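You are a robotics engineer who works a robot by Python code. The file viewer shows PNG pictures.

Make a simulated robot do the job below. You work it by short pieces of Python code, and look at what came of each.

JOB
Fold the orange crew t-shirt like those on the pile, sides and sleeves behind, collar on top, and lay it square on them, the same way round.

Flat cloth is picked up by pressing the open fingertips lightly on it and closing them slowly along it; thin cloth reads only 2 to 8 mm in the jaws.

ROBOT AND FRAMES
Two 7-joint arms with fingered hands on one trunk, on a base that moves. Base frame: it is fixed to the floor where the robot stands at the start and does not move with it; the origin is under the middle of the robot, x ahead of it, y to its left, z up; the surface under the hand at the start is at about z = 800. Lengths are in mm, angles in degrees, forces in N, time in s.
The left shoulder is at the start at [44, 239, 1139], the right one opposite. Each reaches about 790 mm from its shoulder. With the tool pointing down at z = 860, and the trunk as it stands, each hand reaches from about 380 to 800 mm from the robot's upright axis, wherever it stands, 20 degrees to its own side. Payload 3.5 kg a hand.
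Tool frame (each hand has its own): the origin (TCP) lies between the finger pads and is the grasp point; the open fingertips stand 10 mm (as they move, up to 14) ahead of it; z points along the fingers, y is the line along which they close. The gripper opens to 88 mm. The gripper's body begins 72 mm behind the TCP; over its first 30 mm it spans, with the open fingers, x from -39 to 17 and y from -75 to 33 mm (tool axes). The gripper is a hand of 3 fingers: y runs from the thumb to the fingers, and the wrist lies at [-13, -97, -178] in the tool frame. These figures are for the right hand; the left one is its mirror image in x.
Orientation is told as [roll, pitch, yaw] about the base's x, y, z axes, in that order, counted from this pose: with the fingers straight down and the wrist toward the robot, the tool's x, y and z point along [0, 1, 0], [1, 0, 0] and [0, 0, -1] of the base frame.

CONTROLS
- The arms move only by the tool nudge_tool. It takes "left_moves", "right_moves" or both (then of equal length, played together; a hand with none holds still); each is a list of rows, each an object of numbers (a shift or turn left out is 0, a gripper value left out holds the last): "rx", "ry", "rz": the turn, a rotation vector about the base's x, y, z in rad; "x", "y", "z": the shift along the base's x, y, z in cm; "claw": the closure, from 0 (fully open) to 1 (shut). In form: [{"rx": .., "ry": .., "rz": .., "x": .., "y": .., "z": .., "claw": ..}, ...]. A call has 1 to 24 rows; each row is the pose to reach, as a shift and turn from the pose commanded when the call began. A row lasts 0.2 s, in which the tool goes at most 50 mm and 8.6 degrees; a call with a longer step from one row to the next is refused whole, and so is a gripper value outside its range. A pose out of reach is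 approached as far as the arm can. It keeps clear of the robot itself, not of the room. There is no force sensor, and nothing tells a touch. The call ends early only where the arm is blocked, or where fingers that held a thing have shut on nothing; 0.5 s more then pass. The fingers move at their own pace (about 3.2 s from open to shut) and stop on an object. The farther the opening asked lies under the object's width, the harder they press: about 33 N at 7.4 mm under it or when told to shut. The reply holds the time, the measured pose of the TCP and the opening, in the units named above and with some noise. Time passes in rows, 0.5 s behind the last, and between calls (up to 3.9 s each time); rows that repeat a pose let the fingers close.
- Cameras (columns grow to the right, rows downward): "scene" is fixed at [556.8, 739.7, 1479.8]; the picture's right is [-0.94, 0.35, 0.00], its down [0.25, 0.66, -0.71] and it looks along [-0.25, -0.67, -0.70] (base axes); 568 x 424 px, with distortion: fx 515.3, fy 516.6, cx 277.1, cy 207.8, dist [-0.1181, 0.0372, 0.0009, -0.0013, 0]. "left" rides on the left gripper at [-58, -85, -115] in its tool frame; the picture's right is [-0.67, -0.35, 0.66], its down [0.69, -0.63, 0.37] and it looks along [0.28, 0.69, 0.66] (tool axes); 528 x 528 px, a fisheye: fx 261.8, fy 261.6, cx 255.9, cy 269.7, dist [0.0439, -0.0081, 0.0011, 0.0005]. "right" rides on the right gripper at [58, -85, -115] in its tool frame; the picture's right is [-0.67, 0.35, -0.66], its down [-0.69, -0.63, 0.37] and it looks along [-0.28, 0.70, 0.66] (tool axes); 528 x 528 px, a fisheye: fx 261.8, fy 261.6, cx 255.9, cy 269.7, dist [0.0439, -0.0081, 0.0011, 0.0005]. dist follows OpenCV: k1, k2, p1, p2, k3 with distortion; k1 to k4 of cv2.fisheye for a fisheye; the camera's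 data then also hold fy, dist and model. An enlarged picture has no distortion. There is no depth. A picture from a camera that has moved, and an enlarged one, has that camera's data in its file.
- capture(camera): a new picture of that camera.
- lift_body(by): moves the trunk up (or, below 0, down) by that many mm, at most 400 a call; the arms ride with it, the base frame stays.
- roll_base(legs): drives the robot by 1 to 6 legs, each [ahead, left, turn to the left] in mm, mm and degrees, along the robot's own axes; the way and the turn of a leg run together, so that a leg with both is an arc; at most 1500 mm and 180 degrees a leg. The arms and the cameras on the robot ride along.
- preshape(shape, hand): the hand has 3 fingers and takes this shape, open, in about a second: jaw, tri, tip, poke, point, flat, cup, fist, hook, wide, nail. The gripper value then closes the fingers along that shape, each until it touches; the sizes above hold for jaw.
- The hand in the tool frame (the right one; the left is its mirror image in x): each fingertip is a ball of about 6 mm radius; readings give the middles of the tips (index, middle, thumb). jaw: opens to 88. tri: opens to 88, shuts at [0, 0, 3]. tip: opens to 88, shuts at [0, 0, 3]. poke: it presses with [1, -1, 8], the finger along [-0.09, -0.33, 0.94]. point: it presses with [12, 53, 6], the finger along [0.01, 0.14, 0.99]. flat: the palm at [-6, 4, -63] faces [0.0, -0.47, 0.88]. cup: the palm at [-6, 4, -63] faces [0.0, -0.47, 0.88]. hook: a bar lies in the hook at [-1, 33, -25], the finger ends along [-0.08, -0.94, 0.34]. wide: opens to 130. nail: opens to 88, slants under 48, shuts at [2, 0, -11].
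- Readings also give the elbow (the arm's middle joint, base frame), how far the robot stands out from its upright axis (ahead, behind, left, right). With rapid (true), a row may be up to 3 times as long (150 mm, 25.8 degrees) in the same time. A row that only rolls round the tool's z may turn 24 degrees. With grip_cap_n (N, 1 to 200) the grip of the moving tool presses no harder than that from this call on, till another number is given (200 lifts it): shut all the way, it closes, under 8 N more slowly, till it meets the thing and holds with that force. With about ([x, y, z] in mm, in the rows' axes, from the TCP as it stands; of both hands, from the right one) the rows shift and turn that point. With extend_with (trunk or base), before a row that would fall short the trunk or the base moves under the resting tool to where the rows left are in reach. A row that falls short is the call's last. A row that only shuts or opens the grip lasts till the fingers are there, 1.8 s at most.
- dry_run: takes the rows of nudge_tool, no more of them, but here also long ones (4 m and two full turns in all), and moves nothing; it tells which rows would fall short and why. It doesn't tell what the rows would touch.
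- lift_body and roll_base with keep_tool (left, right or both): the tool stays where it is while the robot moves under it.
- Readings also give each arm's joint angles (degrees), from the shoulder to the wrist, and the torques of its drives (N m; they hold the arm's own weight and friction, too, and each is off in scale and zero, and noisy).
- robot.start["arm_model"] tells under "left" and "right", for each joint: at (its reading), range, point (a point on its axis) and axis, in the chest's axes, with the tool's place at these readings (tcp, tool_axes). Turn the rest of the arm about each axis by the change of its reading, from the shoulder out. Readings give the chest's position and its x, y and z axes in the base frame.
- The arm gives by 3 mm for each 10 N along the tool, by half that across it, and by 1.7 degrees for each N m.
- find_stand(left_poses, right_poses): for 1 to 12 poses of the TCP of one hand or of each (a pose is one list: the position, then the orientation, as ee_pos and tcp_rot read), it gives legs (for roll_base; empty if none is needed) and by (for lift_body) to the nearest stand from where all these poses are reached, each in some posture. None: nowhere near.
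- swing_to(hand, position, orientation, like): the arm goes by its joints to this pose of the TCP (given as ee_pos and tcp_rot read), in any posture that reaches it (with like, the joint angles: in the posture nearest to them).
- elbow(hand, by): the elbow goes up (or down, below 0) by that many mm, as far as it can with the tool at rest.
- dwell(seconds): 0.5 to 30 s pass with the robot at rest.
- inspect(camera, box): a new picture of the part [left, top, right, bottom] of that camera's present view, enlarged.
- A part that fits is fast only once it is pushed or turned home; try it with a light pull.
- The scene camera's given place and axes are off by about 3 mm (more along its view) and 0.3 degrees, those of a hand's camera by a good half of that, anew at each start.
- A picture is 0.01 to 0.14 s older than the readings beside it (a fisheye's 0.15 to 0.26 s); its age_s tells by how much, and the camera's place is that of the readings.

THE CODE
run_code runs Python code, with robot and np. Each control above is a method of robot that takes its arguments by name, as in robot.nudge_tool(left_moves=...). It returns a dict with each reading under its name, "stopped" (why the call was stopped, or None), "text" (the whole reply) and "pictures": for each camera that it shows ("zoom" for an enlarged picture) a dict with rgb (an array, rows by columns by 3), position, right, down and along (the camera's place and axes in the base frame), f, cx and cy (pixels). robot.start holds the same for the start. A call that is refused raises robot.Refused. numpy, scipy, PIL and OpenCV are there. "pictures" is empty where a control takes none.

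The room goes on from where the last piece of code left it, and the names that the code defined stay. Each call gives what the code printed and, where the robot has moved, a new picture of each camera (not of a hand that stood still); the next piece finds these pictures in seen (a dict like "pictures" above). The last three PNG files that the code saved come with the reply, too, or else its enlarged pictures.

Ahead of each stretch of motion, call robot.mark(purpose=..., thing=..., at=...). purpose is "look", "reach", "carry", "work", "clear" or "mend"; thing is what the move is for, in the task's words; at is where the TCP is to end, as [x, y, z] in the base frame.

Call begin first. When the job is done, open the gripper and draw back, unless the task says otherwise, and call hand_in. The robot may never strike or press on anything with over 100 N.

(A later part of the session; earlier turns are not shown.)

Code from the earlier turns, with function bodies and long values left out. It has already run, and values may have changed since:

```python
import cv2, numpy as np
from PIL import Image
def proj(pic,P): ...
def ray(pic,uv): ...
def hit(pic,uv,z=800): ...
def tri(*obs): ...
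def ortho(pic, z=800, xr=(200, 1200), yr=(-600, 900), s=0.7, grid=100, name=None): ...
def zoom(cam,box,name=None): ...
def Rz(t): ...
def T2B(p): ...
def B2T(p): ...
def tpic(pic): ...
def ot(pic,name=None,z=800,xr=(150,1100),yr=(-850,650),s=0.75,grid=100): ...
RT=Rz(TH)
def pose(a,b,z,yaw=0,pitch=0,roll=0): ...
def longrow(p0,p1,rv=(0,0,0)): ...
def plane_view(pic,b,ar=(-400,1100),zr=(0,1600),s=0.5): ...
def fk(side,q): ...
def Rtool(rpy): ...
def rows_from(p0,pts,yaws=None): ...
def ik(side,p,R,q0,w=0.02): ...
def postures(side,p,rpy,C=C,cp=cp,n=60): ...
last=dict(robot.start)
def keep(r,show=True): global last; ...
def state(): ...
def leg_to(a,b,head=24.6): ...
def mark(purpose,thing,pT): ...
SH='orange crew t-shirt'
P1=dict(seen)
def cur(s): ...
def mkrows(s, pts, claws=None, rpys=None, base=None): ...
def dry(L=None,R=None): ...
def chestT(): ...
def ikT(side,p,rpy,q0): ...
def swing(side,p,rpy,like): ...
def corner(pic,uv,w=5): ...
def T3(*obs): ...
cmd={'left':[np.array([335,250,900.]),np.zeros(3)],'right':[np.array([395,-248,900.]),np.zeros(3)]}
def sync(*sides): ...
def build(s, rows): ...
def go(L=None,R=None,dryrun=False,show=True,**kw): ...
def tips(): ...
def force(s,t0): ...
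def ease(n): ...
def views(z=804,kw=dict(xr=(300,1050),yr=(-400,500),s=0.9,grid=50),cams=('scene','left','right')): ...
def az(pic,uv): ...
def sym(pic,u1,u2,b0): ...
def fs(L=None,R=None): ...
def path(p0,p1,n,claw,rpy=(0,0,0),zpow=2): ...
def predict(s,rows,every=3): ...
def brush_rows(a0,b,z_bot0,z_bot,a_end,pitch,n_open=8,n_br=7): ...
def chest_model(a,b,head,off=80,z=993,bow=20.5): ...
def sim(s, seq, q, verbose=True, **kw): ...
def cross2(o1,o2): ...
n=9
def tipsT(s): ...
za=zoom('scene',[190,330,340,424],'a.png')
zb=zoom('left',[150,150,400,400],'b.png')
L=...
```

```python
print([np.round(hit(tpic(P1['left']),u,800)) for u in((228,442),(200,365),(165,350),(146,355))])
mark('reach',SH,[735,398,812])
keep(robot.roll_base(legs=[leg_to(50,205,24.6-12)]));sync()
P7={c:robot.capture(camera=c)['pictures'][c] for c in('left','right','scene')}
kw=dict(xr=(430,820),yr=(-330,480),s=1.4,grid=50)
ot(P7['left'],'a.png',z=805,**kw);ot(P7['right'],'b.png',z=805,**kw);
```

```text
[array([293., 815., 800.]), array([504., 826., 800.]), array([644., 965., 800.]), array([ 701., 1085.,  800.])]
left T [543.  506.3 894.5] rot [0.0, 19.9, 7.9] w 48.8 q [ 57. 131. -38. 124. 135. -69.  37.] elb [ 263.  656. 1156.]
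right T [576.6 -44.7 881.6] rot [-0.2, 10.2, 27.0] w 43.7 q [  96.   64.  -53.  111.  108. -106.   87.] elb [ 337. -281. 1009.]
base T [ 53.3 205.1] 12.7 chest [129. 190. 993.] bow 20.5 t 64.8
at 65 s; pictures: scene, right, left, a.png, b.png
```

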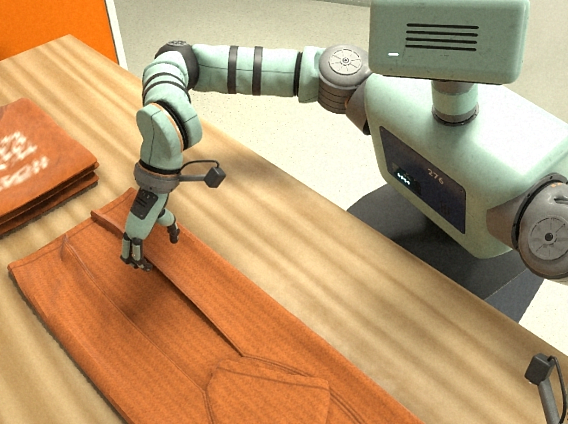

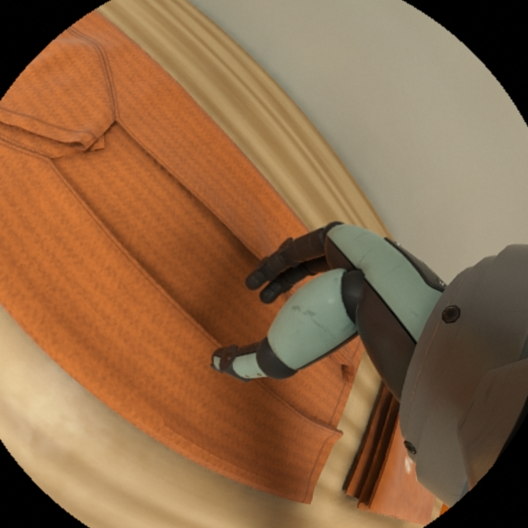

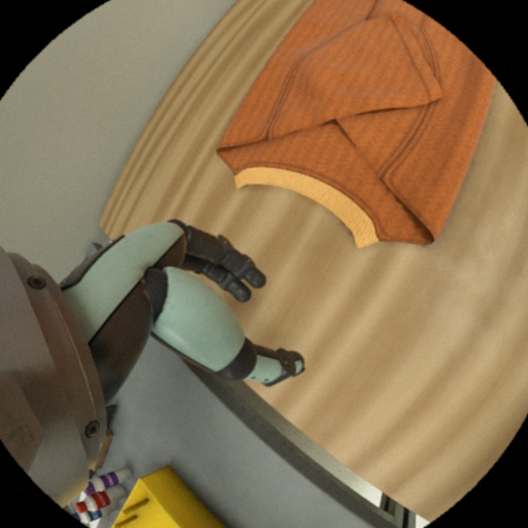

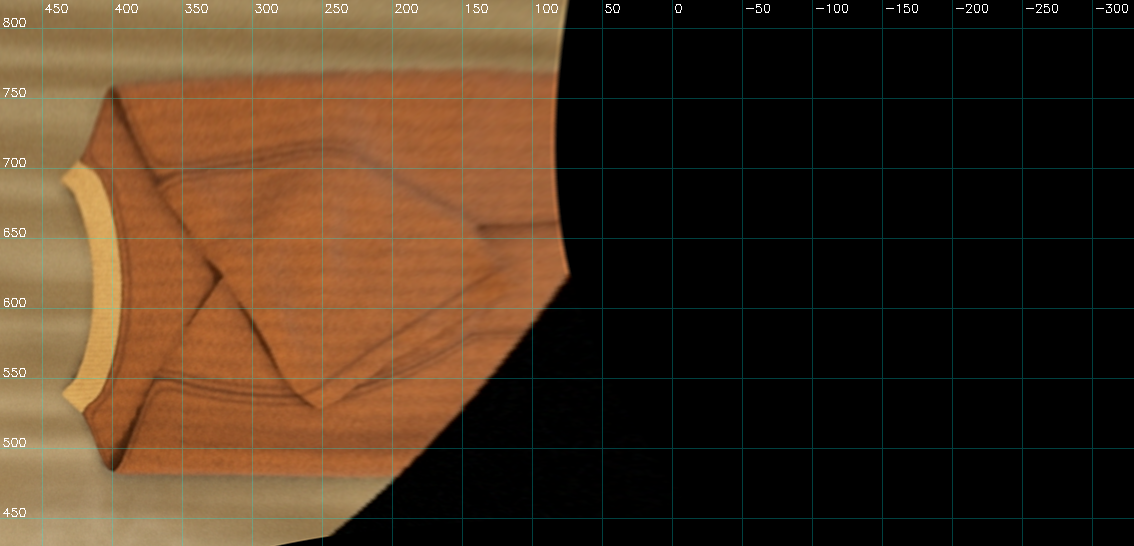

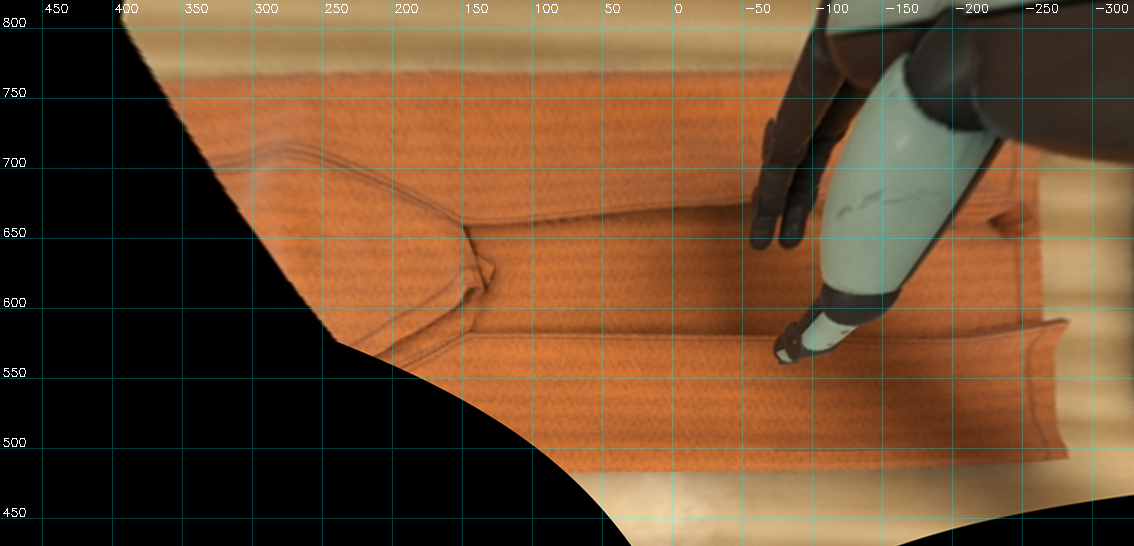

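```python
def glide(s,p1,rpy1,n,claw,zpow=3,lift=0):
    p0,r0=cmd[s];out=[]
    for i in range(1,n+1):
        t=i/n;u=0.5*(3*t*t-2*t**3)+0.5*(1-(1-t)**1.6)
        p=p0+(np.array(p1)-p0)*u;p[2]=p0[2]+(p1[2]-p0[2])*t**zpow+lift*np.sin(np.pi*t)
        out.append(list(p)+[claw]+list(r0+(np.array(rpy1)-r0)*u))
    return out
YL=[0,-3,-85];YR=[0,1.5,75]
L=glide('left',[734,392,828],YL,16,.45);Rr=glide('right',[510,392,828],YR,16,.45)
predict('left',L,4);predict('right',Rr,4)
go(L+[[734,392,809,.45]+YL,[734,366,809,1]+YL,[734,250,950,1]+YL,[734,110,900,1]+YL,[734,70,812,1]+YL],Rr+[[510,392,809,.45]+YR,[510,366,809,1]+YR,[510,250,950,1]+YR,[510,110,900,1]+YR,[510,70,812,1]+YR],dryrun=True);
```

```text
left [593. 476. 893.] [ 58. 116. -33. 116. 132. -73.  25.] elb [ 318.  673. 1103.] 0.0
left [655. 439. 886.] [ 63.  96. -30. 102. 132. -82.   5.] elb [ 386.  665. 1028.] 0.0
left [709. 407. 866.] [ 70.  78. -31.  83. 138. -93. -16.] elb [445. 622. 974.] 0.0
left [734. 392. 828.] [ 72.  68. -31.  71. 139. -98. -29.] elb [471. 590. 945.] 0.0
right [559.  70. 881.] [  99.   49.  -55.  112.  105. -104.   82.] elb [ 390. -224.  995.] 0.0
right [538. 211. 875.] [ 102.   28.  -55.  104.   99. -100.   68.] elb [ 434. -123.  972.] 0.0
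right [519. 334. 859.] [103.   7. -54.  87.  94. -92.  45.] elb [437. -18. 950.] 0.0
right [510. 392. 828.] [101.  -3. -55.  74.  91. -86.  30.] elb [423.  33. 932.] 0.0
['every row is in reach']
at 65 s; pictures: scene
```

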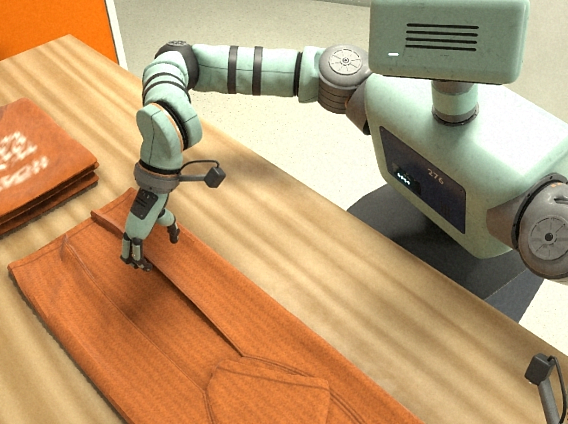

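```python
mark('reach',SH,[734,392,810])
go(L,Rr);print(tipsT('left'),tipsT('right'))
def local(n='a.png',z=805,cl=None,cr=None,h=130,s=2):
    ims=[]
    for sd,c in(('left',cl),('right',cr)):
        c=cur(sd) if c is None else c
        p=robot.capture(camera=sd)['pictures'][sd]
        a0,b0=round(c[0]/10)*10,round(c[1]/10)*10
        ims.append(ot(p,z=z,xr=(a0-h,a0+h),yr=(b0-h,b0+h),s=s,grid=50))
    Image.fromarray(np.hstack(ims)).save(n)
local()
```

```text
left T [734.1 390.8 827.9] rot [0.0, -3.0, -60.1] w 48.8 q [ 71.  69. -30.  72. 138. -99. -27.] elb [468. 592. 944.]
right T [510.3 391.4 827.3] rot [0.2, 1.7, 99.6] w 48.5 q [103.  -2. -56.  76.  92. -85.  31.] elb [425.  29. 939.]
base T [ 53.3 204.9] 12.7 chest [130. 190. 993.] bow 20.6 t 68.5
[[732.3 360.6 827.1]
 [746.9 360.6 826.2]
 [731.4 421.6 823.1]] [[513.  421.9 822.7]
 [526.8 417.6 823.9]
 [502.1 361.3 825.4]]
at 68 s; pictures: scene, right, left, a.png
```

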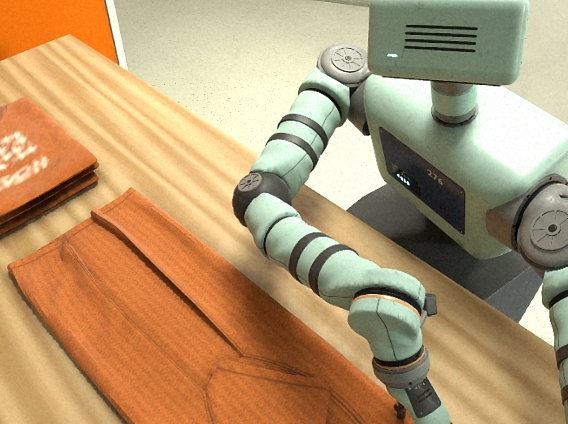

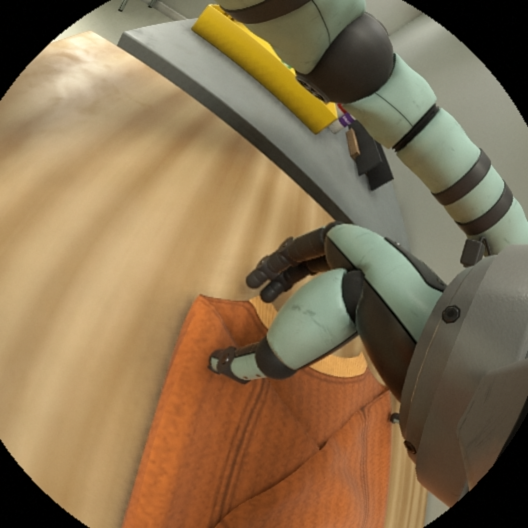

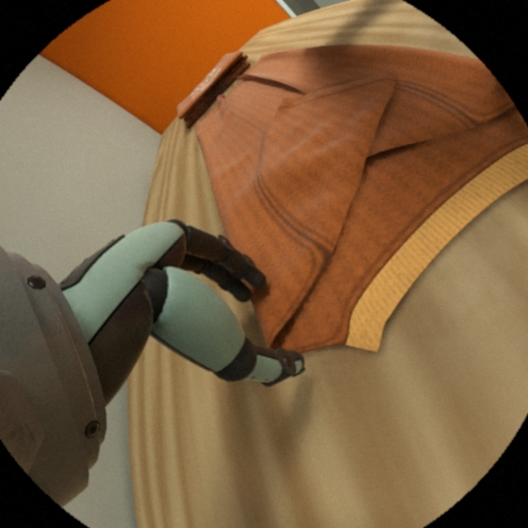

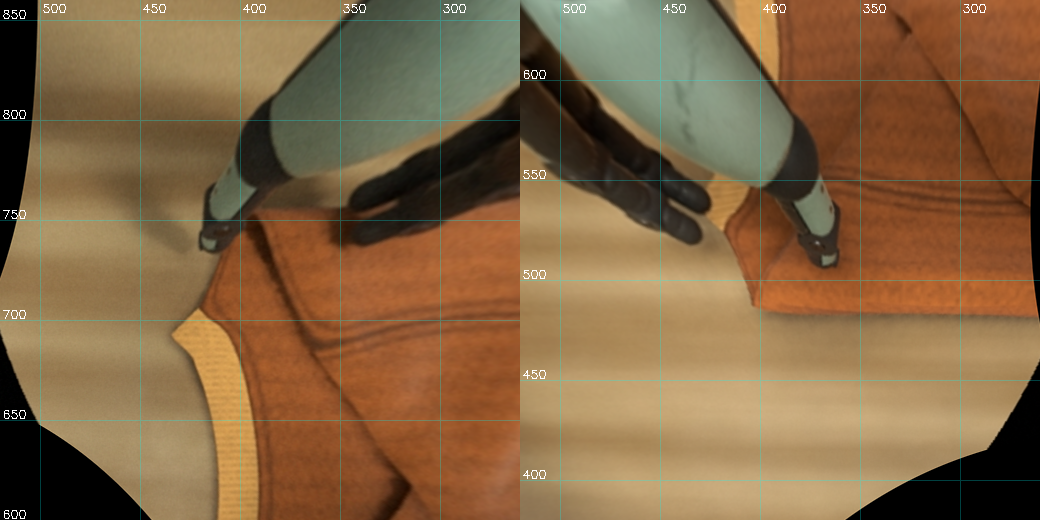

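```python
L=[[732,390,819,.45]+YL,[731,389,812,.45]+YL,[731,389,809.5,.45]+YL,[731,389,809.5,.45]+YL]
Rr=[[508,392,819,.45]+YR,[507,392,812,.45]+YR,[507,392,809.5,.45]+YR,[507,392,809.5,.45]+YR]
cl=list(np.linspace(.45,.83,9)[1:])+[1,1,1,1]
sh=list(np.linspace(0,17,9)[1:]+1)+[20,22,23,23]
L+=[[731,389-d,809.5,c]+YL for c,d in zip(cl,sh)];Rr+=[[507,392-d,809.5,c]+YR for c,d in zip(cl,sh)]
go(L,Rr);tips()
zoom('left',[180,220,400,440],'a.png');zoom('right',[150,220,350,420],'b.png');
```

```text
left T [731.1 365.2 811.6] rot [0.1, -3.2, -60.1] w 7.4 q [ 70.  66. -30.  74. 134. -95. -26.] elb [471. 584. 932.]
right T [506.3 368.6 810.6] rot [0.2, 1.6, 99.7] w 6.7 q [102.   4. -61.  82.  93. -80.  32.] elb [431.   0. 937.]
base T [ 53.3 204.9] 12.7 chest [129. 190. 993.] bow 20.5 t 72.1
left tips [[-4.3, 6.9, 1.7], [7.7, 8.1, 2.3], [-1.6, -4.0, 0.3]] tq [10.21, 8.19, 5.05, 1.13, -0.04, -0.12, 0.0]
right tips [[5.1, 7.6, 1.8], [-9.6, 8.7, 2.2], [0.9, -0.4, -1.8]] tq [9.85, 1.68, 4.05, 1.09, 0.26, -0.23, -0.08]
at 72 s; pictures: scene, right, left, a.png, b.png
```

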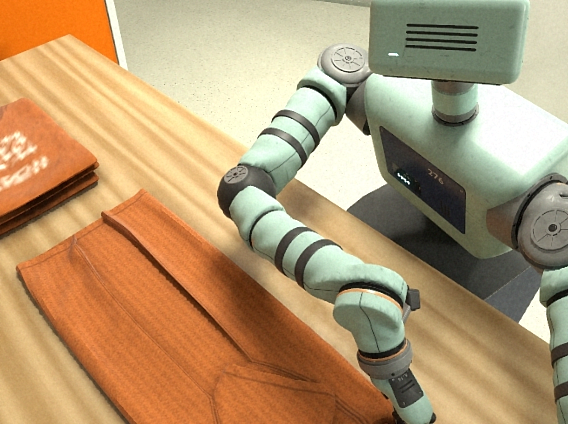

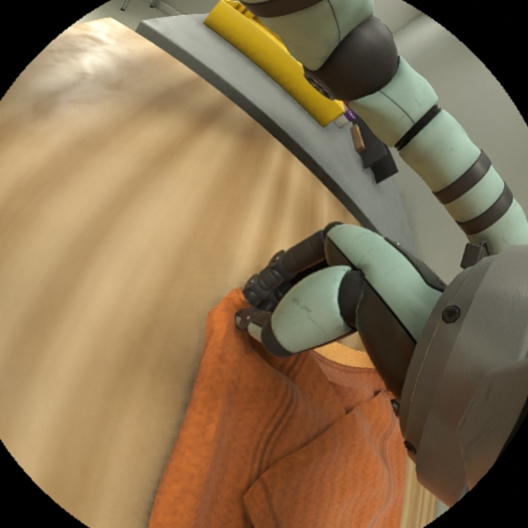

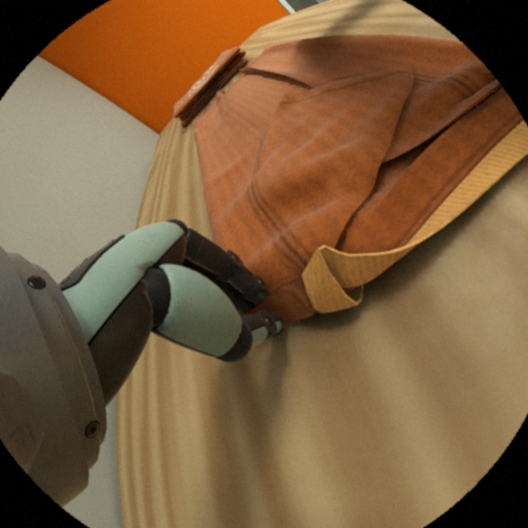

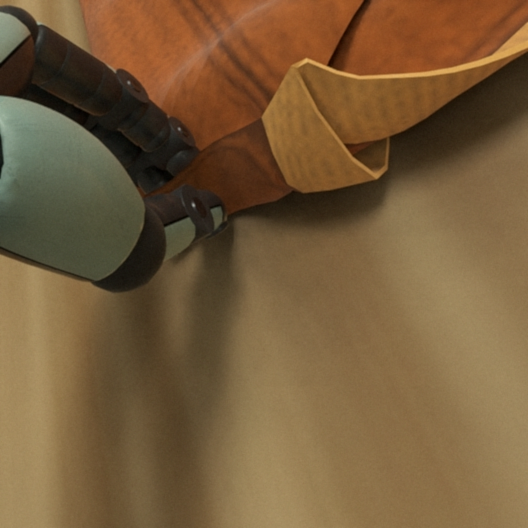

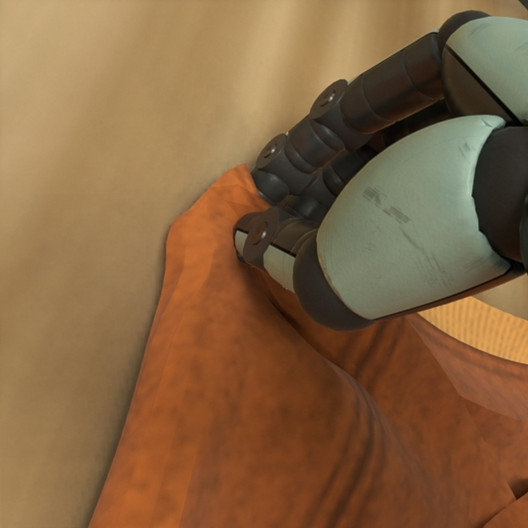

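```python
P8=dict(seen)
ks=dict(xr=(430,830),yr=(-400,450),s=1.4,grid=50)
a=ot(P7['scene'],z=805,**ks);b=ot(P8['scene'],z=805,**ks);Image.fromarray(np.vstack([a,b])).save('a.png')
local('b.png')
```

```text
at 72 s; pictures: a.png, b.png
```

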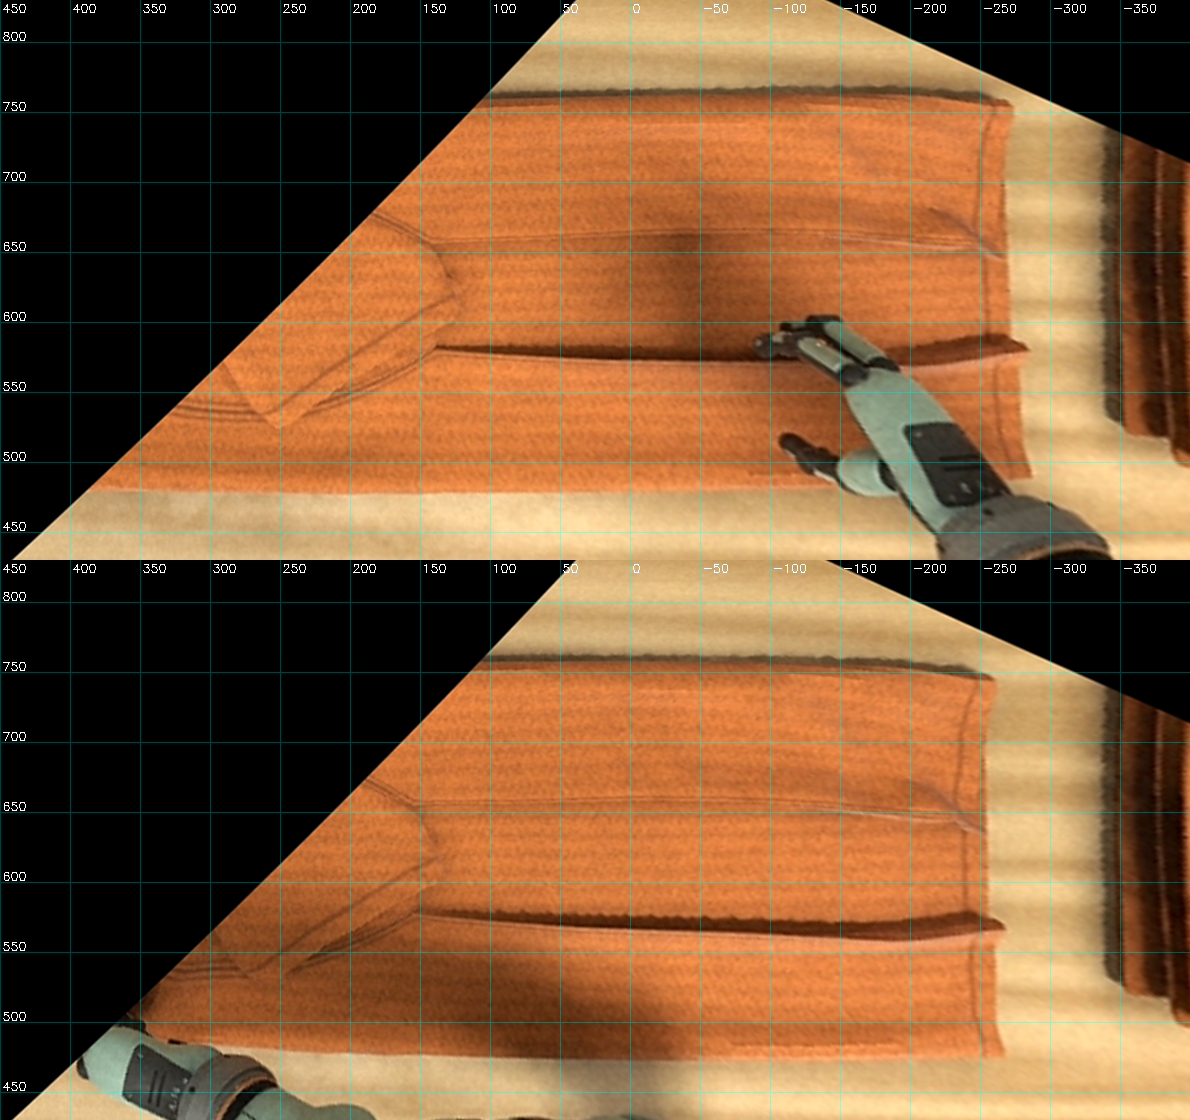

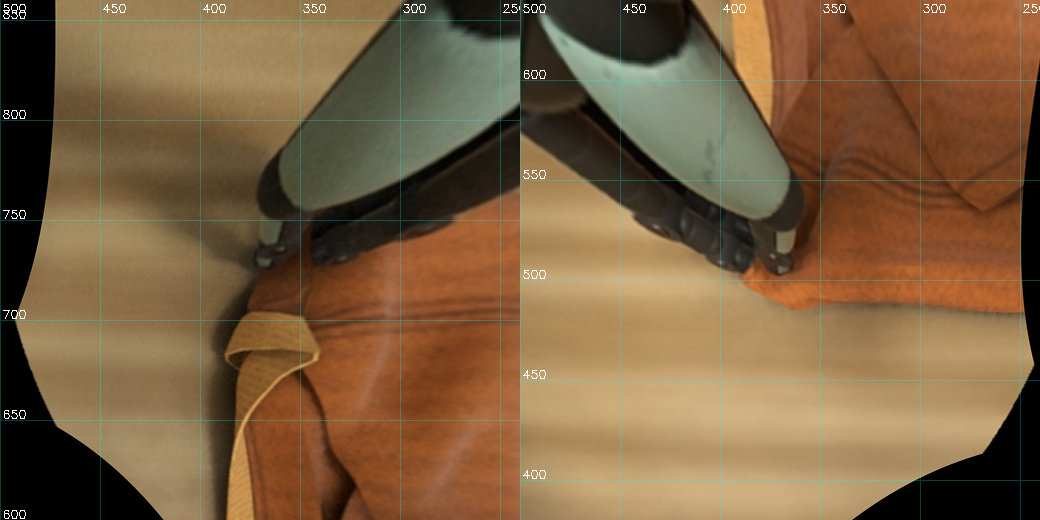

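```python
mark('work',SH,[723,-183,828])
ts=ease(9)
L=[[731-2*t,366-126*(0.75*t+0.25*t*t),809.5+138*np.sin(np.pi*t/2),1]+YL for t in ts]
Rr=[[507-2*t,369-129*(0.75*t+0.25*t*t),809.5+138*np.sin(np.pi*t/2),1]+YR for t in ts]
r=go(L,Rr)
if not r['stopped'] and min(last['left_width'],last['right_width'])>2.5:
    keep(robot.roll_base(legs=[leg_to(50,205-325,last['robot x, y, heading'][2])]));sync()
```

```text
left T [729.3 239.8 947.8] rot [0.0, -3.1, -60.1] w 0.0 q [  96.   57.  -39.   71.  135. -102.   -4.] elb [ 520.  504. 1001.]
right T [505.5 238.6 946.4] rot [0.2, 1.7, 99.6] w 3.3 q [110.  28. -50. 100. 118. -93.  37.] elb [ 435. -111. 1017.]
base T [ 53.3 204.9] 12.7 chest [130. 189. 993.] bow 20.6 t 75.3
at 76 s; pictures: scene, right, left
```

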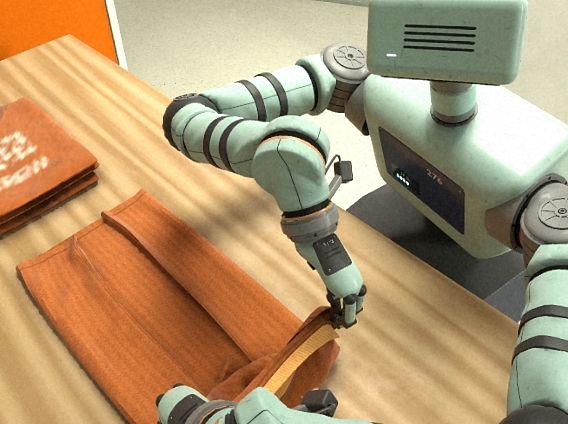

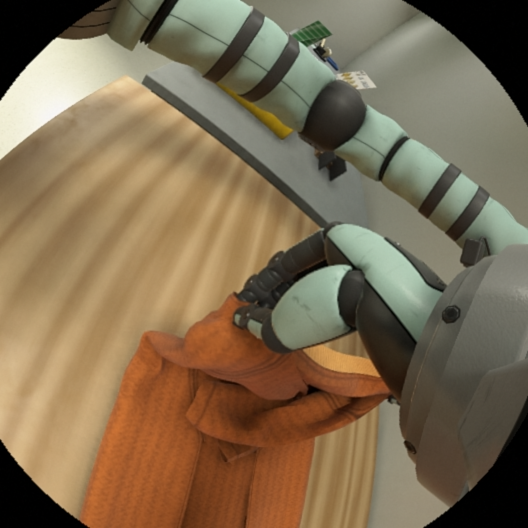

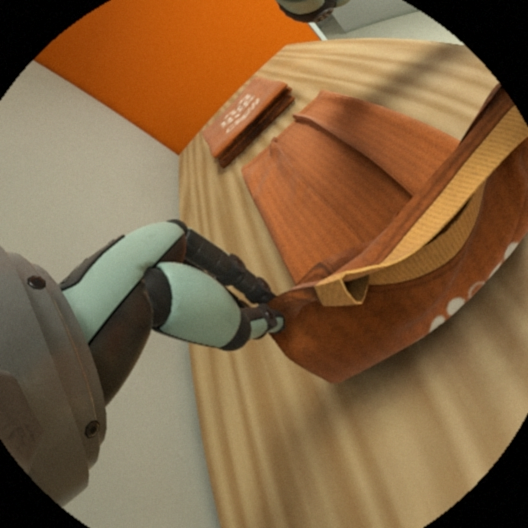

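```python
tips()
zoom('left',[200,230,380,410],'a.png');zoom('right',[130,250,420,500],'b.png');zoom('scene',[190,280,390,424],'c.png');
```

```text
left tips [[-5.9, 7.7, 3.9], [10.4, -2.4, 0.8], [-2.7, -3.4, 2.0]] tq [14.5, 6.75, 7.67, 1.31, 0.17, 0.48, 0.01]
right tips [[4.3, 8.9, 3.0], [-8.0, 6.4, 2.9], [1.9, -1.3, 0.1]] tq [11.46, 3.26, 7.04, 0.38, -0.08, 0.29, 0.01]
at 76 s; pictures: a.png, b.png, c.png
```

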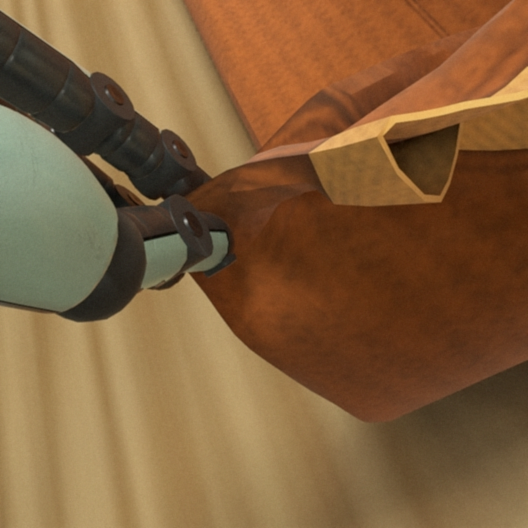

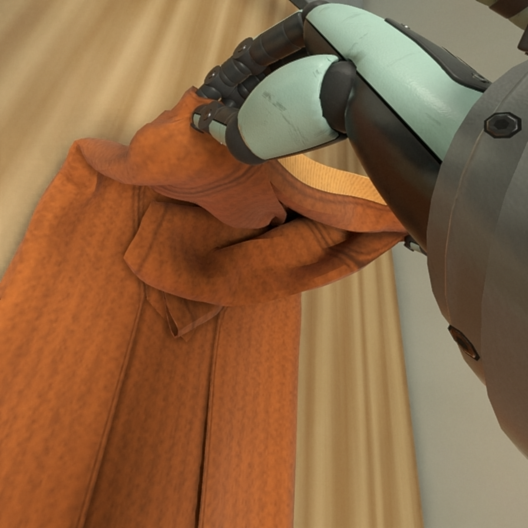

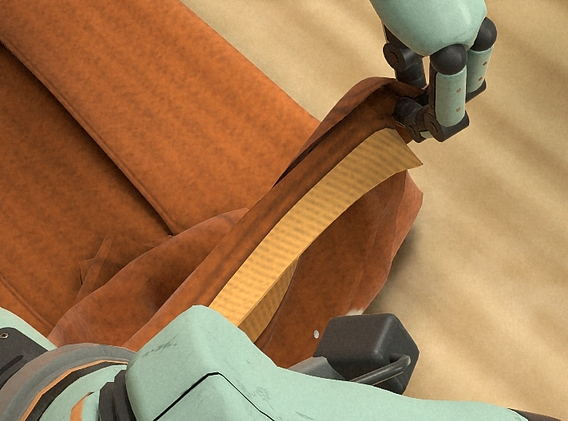

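```python
keep(robot.roll_base(legs=[leg_to(48,205-325,last['robot x, y, heading'][2])]));sync();tips()
zoom('scene',[0,150,400,424],'a.png');
```

```text
left T [722.7 -90.2 947.6] rot [0.0, -3.0, -60.0] w 0.0 q [  96.   57.  -39.   71.  135. -102.   -4.] elb [ 514.  176. 1001.]
right T [499.6 -91.1 946. ] rot [0.2, 1.7, 99.6] w 2.6 q [110.  28. -50. 100. 118. -93.  37.] elb [ 429. -441. 1017.]
base T [  46.8 -125.3] 12.7 chest [ 124. -141.  993.] bow 20.6 t 78.3
left tips [[-5.7, 7.1, 4.6], [10.4, -2.4, 0.8], [-2.7, -3.4, 2.0]] tq [14.18, 7.33, 8.19, 1.5, 0.24, 0.42, 0.01]
right tips [[4.9, 8.0, 3.4], [-8.0, 6.4, 2.9], [1.9, -1.3, 0.1]] tq [12.22, 2.58, 6.95, -0.52, -0.03, 0.18, 0.09]
at 79 s; pictures: scene, right, left, a.png
```

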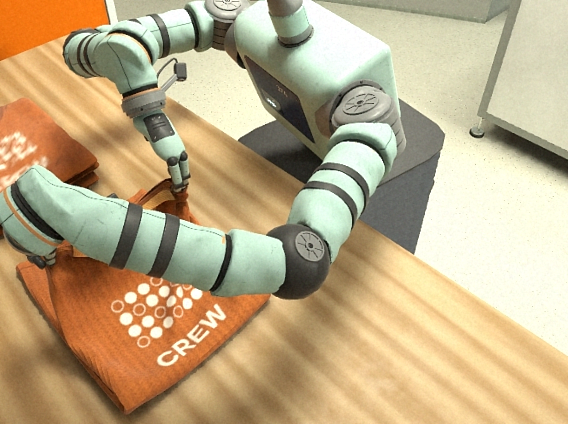

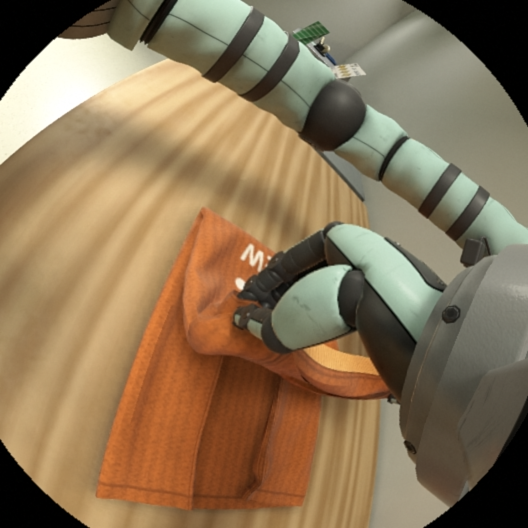

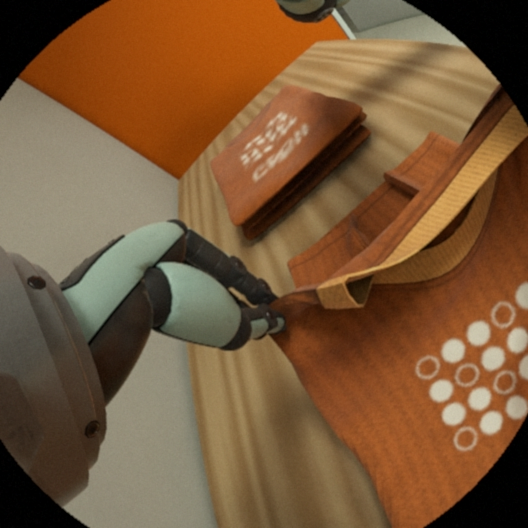

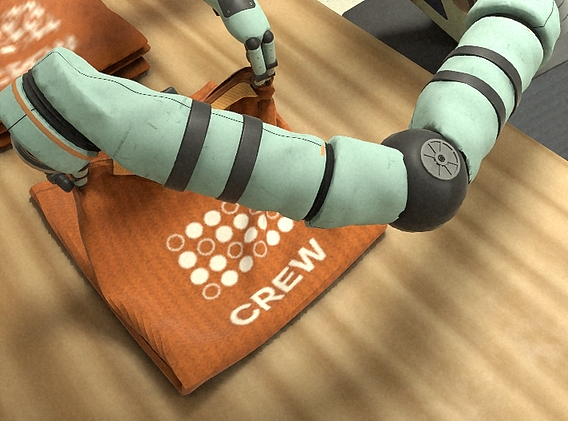

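```python
P9=dict(seen)
ks=dict(xr=(430,830),yr=(-400,250),s=1.4,grid=50)
a=ot(P9['scene'],z=810,**ks);b=ot(P9['right'],z=805,**ks);c=ot(P9['left'],z=805,**ks)
Image.fromarray(np.vstack([a,b])).save('a.png');Image.fromarray(c).save('b.png')
```

```text
at 79 s; pictures: a.png, b.png
```

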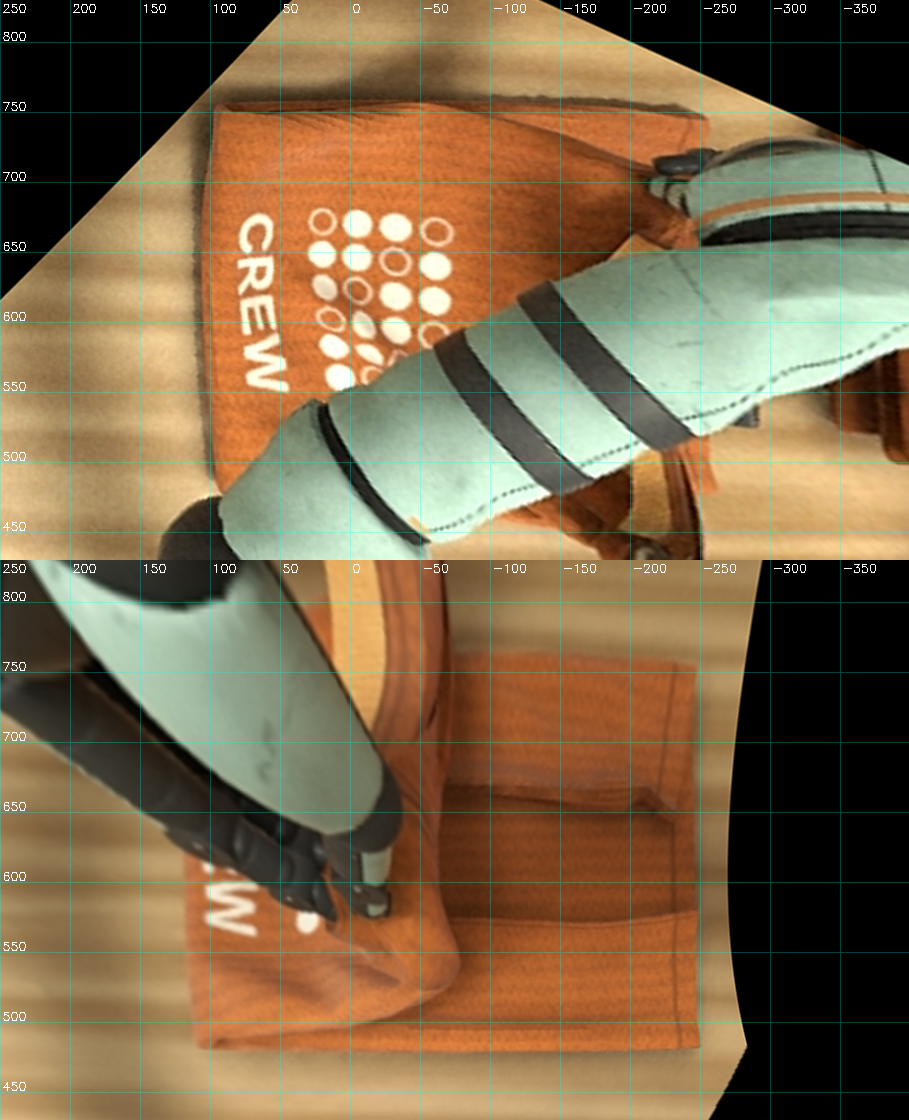

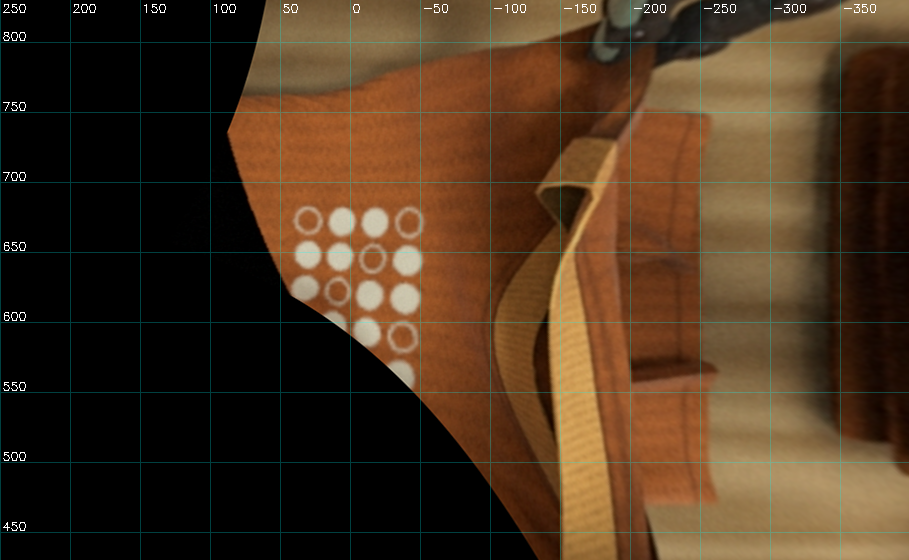

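```python
mark('work',SH,[725,-214,827])
ts=ease(10)
def arc(p0,a1,b1,z1,Y):
    return [[p0[0]+(a1-p0[0])*t,p0[1]+(b1-p0[1])*np.sin(np.pi*t/2),p0[2]+(z1-p0[2])*(0.6*t*t*(3-2*t)+0.4*t*t),1]+Y for t in ts]
L=arc(cmd['left'][0],726,-214,827,YL);Rr=arc(cmd['right'][0],500,-214,827,YR)
go(L,Rr,dryrun=True);go(L,Rr);tips()
views(z=815,kw=dict(xr=(430,830),yr=(-400,250),s=1.4,grid=50))
```

```text
['every row is in reach']
left T [ 725.6 -214.3  827.7] rot [-0.1, -3.1, -60.5] w 0.0 q [ 91.  37. -43.  64. 115. -86. -11.] elb [525.  91. 940.]
right T [ 499.4 -213.9  827.3] rot [0.1, 1.5, 99.6] w 2.6 q [ 84.  44. -47. 116. 110. -89.  23.] elb [ 371. -552.  916.]
base T [  46.9 -125.1] 12.7 chest [ 123. -141.  993.] bow 20.5 t 81.1
left tips [[-5.7, 7.1, 4.6], [10.4, -2.4, 0.8], [-2.7, -3.4, 2.0]] tq [15.52, 5.22, 6.94, 2.0, 0.19, 0.37, 0.01]
right tips [[4.9, 8.0, 3.4], [-8.0, 6.4, 2.9], [1.9, -1.3, 0.1]] tq [10.93, 3.08, 5.95, 0.91, 0.23, 0.08, 0.04]
at 81 s; pictures: scene, right, left, a.png, b.png, c.png
```

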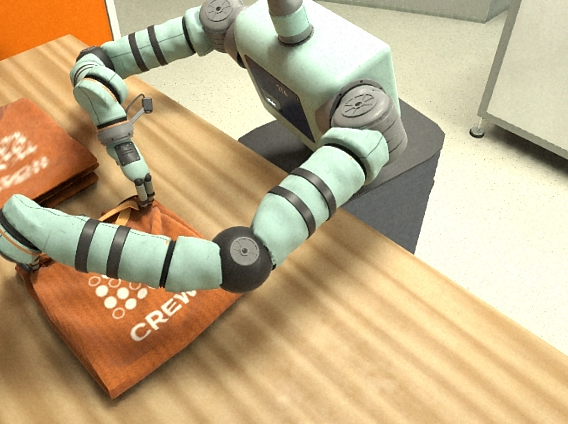

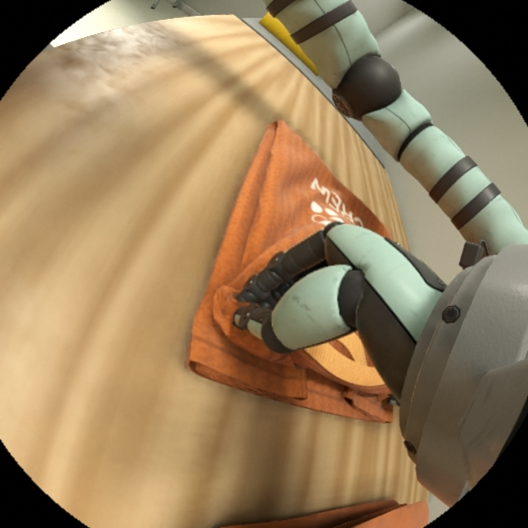

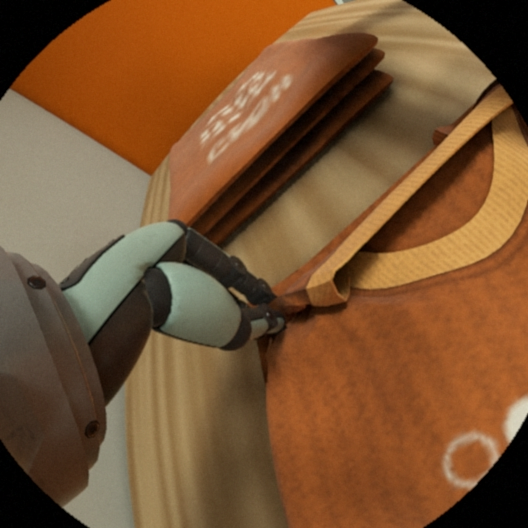

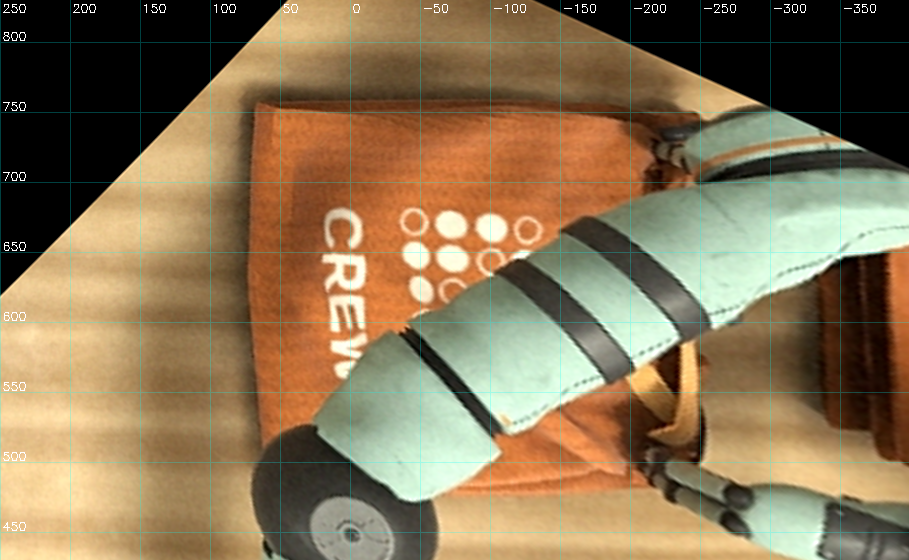

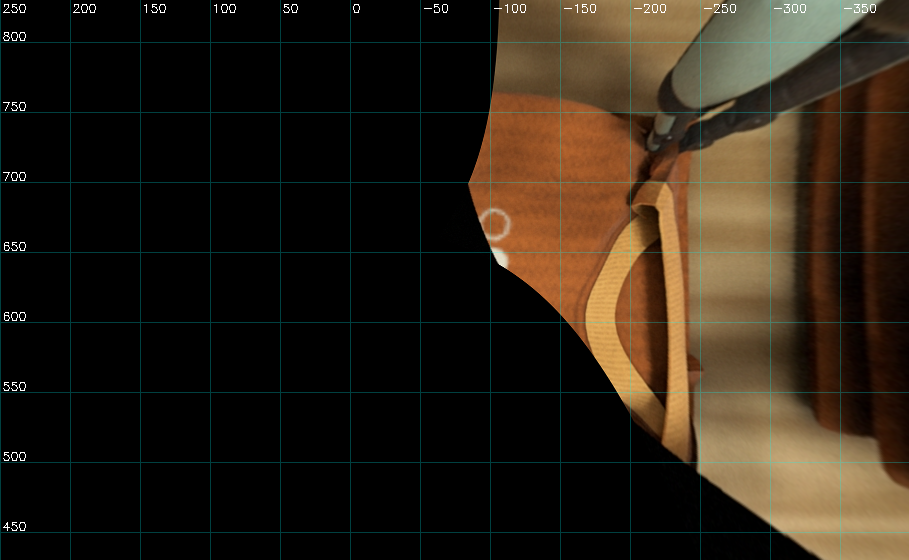

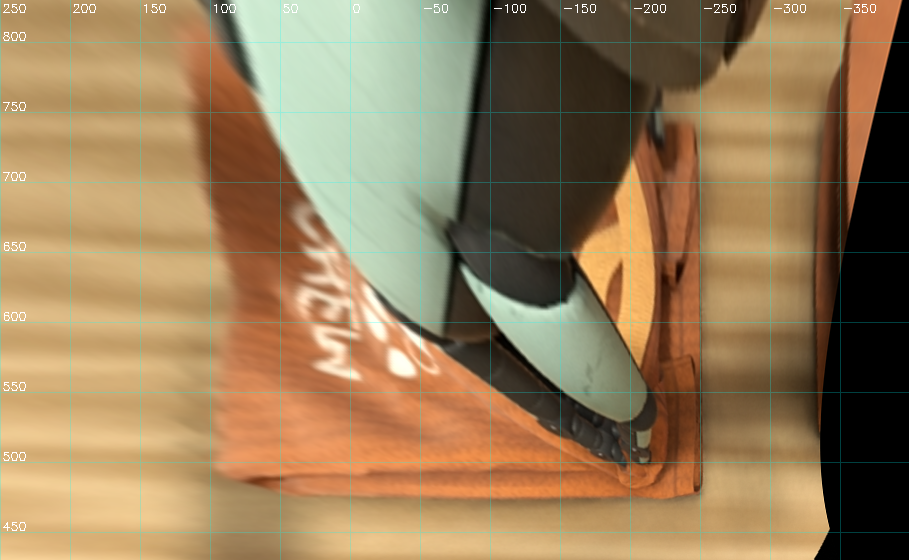

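```python
mark('reach',SH,[726,-233,812])
YL2=[0,7,-85];YR2=[0,-8.5,80]
n=9
def blend(a,b,t): return list(np.array(a,float)+(np.array(b,float)-np.array(a,float))*t)
L=[[726,-214-20*(i+1)/n,827+2*(i+1)/n,1-.6*(i+1)/n]+blend(YL,YL2,(i+1)/n) for i in range(n)]
Rr=[[500,-214-20*(i+1)/n,827+2*(i+1)/n,1-.6*(i+1)/n]+blend(YR,YR2,(i+1)/n) for i in range(n)]
go(L,Rr);print(tipsT('left'),tipsT('right'))
local('a.png',z=808)
zoom('left',[170,180,420,430],'b.png');zoom('right',[150,220,380,450],'c.png');
```

```text
left T [ 725.6 -234.1  829.1] rot [0.1, 6.9, -60.4] w 51.4 q [ 99.  31. -49.  54. 114. -93.  -6.] elb [528.  43. 966.]
right T [ 499.7 -233.5  828.8] rot [-0.1, -8.4, 104.7] w 52.9 q [ 74.  47. -38. 117. 114. -83.   7.] elb [ 339. -575.  885.]
base T [  46.9 -125.1] 12.7 chest [ 124. -141.  993.] bow 20.6 t 84.0
[[ 723.5 -266.3  821.9]
 [ 738.9 -264.5  820.5]
 [ 723.2 -201.4  829.1]] [[ 500.4 -200.   830. ]
 [ 513.4 -203.4  829.7]
 [ 493.6 -265.1  820.7]]
at 84 s; pictures: scene, right, left, a.png, b.png, c.png
```

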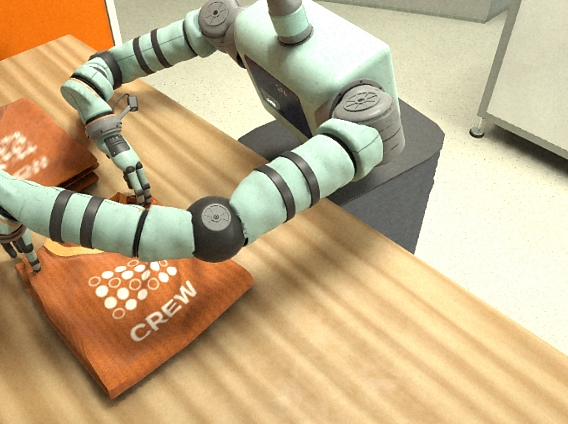

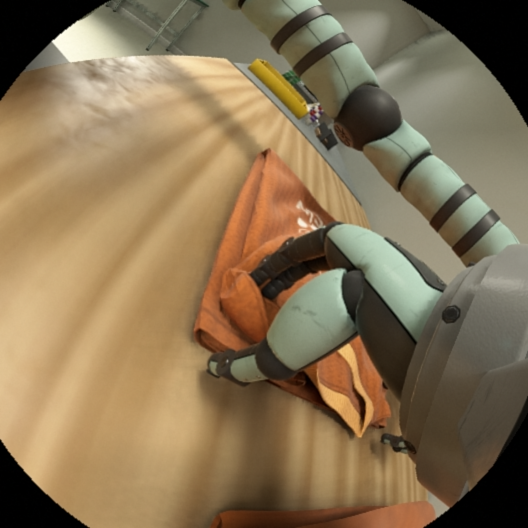

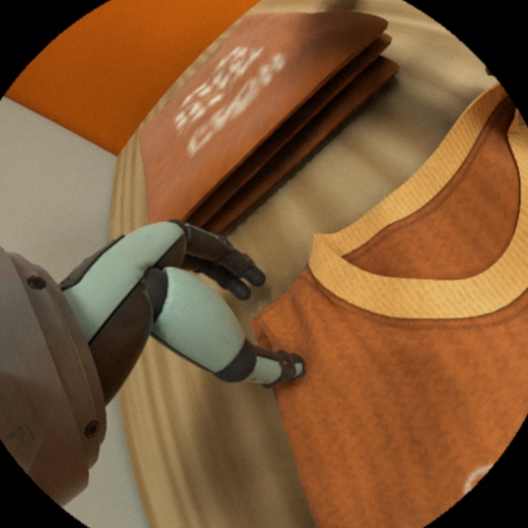

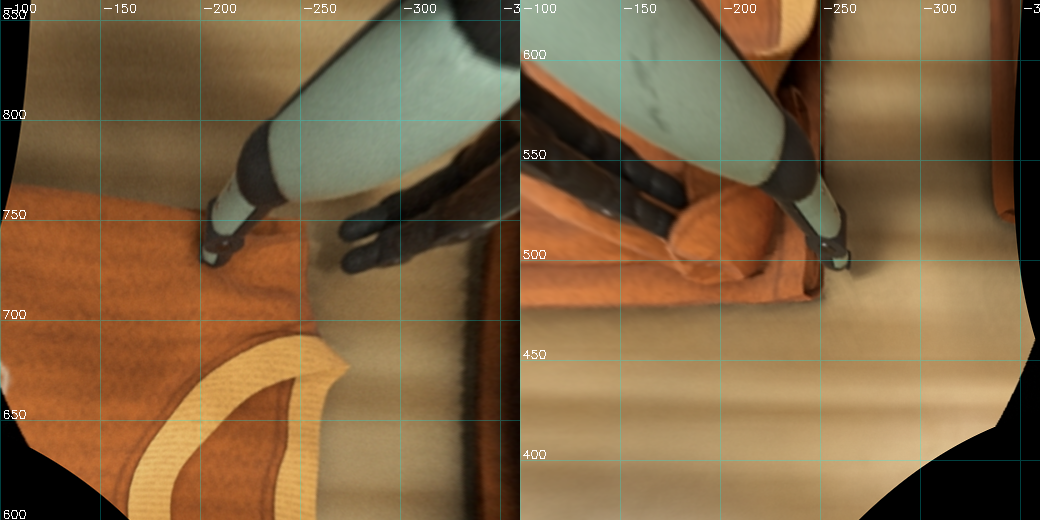

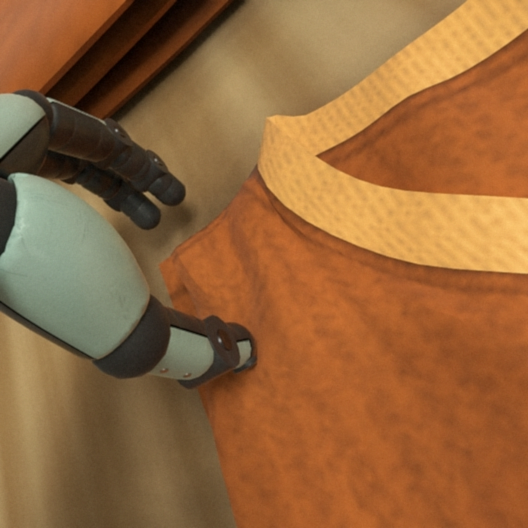

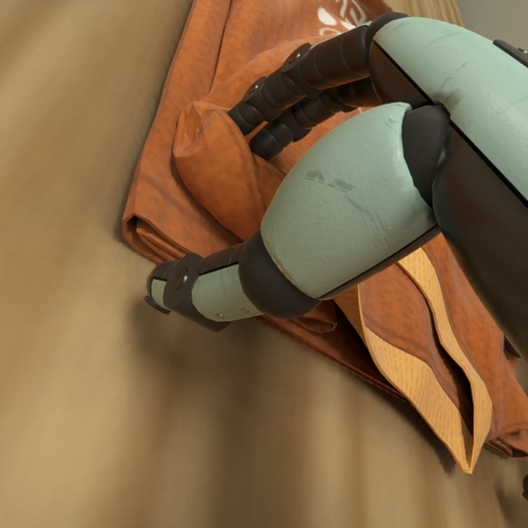

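```python
zoom('scene',[0,170,280,410],'a.png');zoom('scene',[90,160,220,260],'b.png');zoom('right',[185,140,335,350],'c.png');
```

```text
at 84 s; pictures: a.png, b.png, c.png
```

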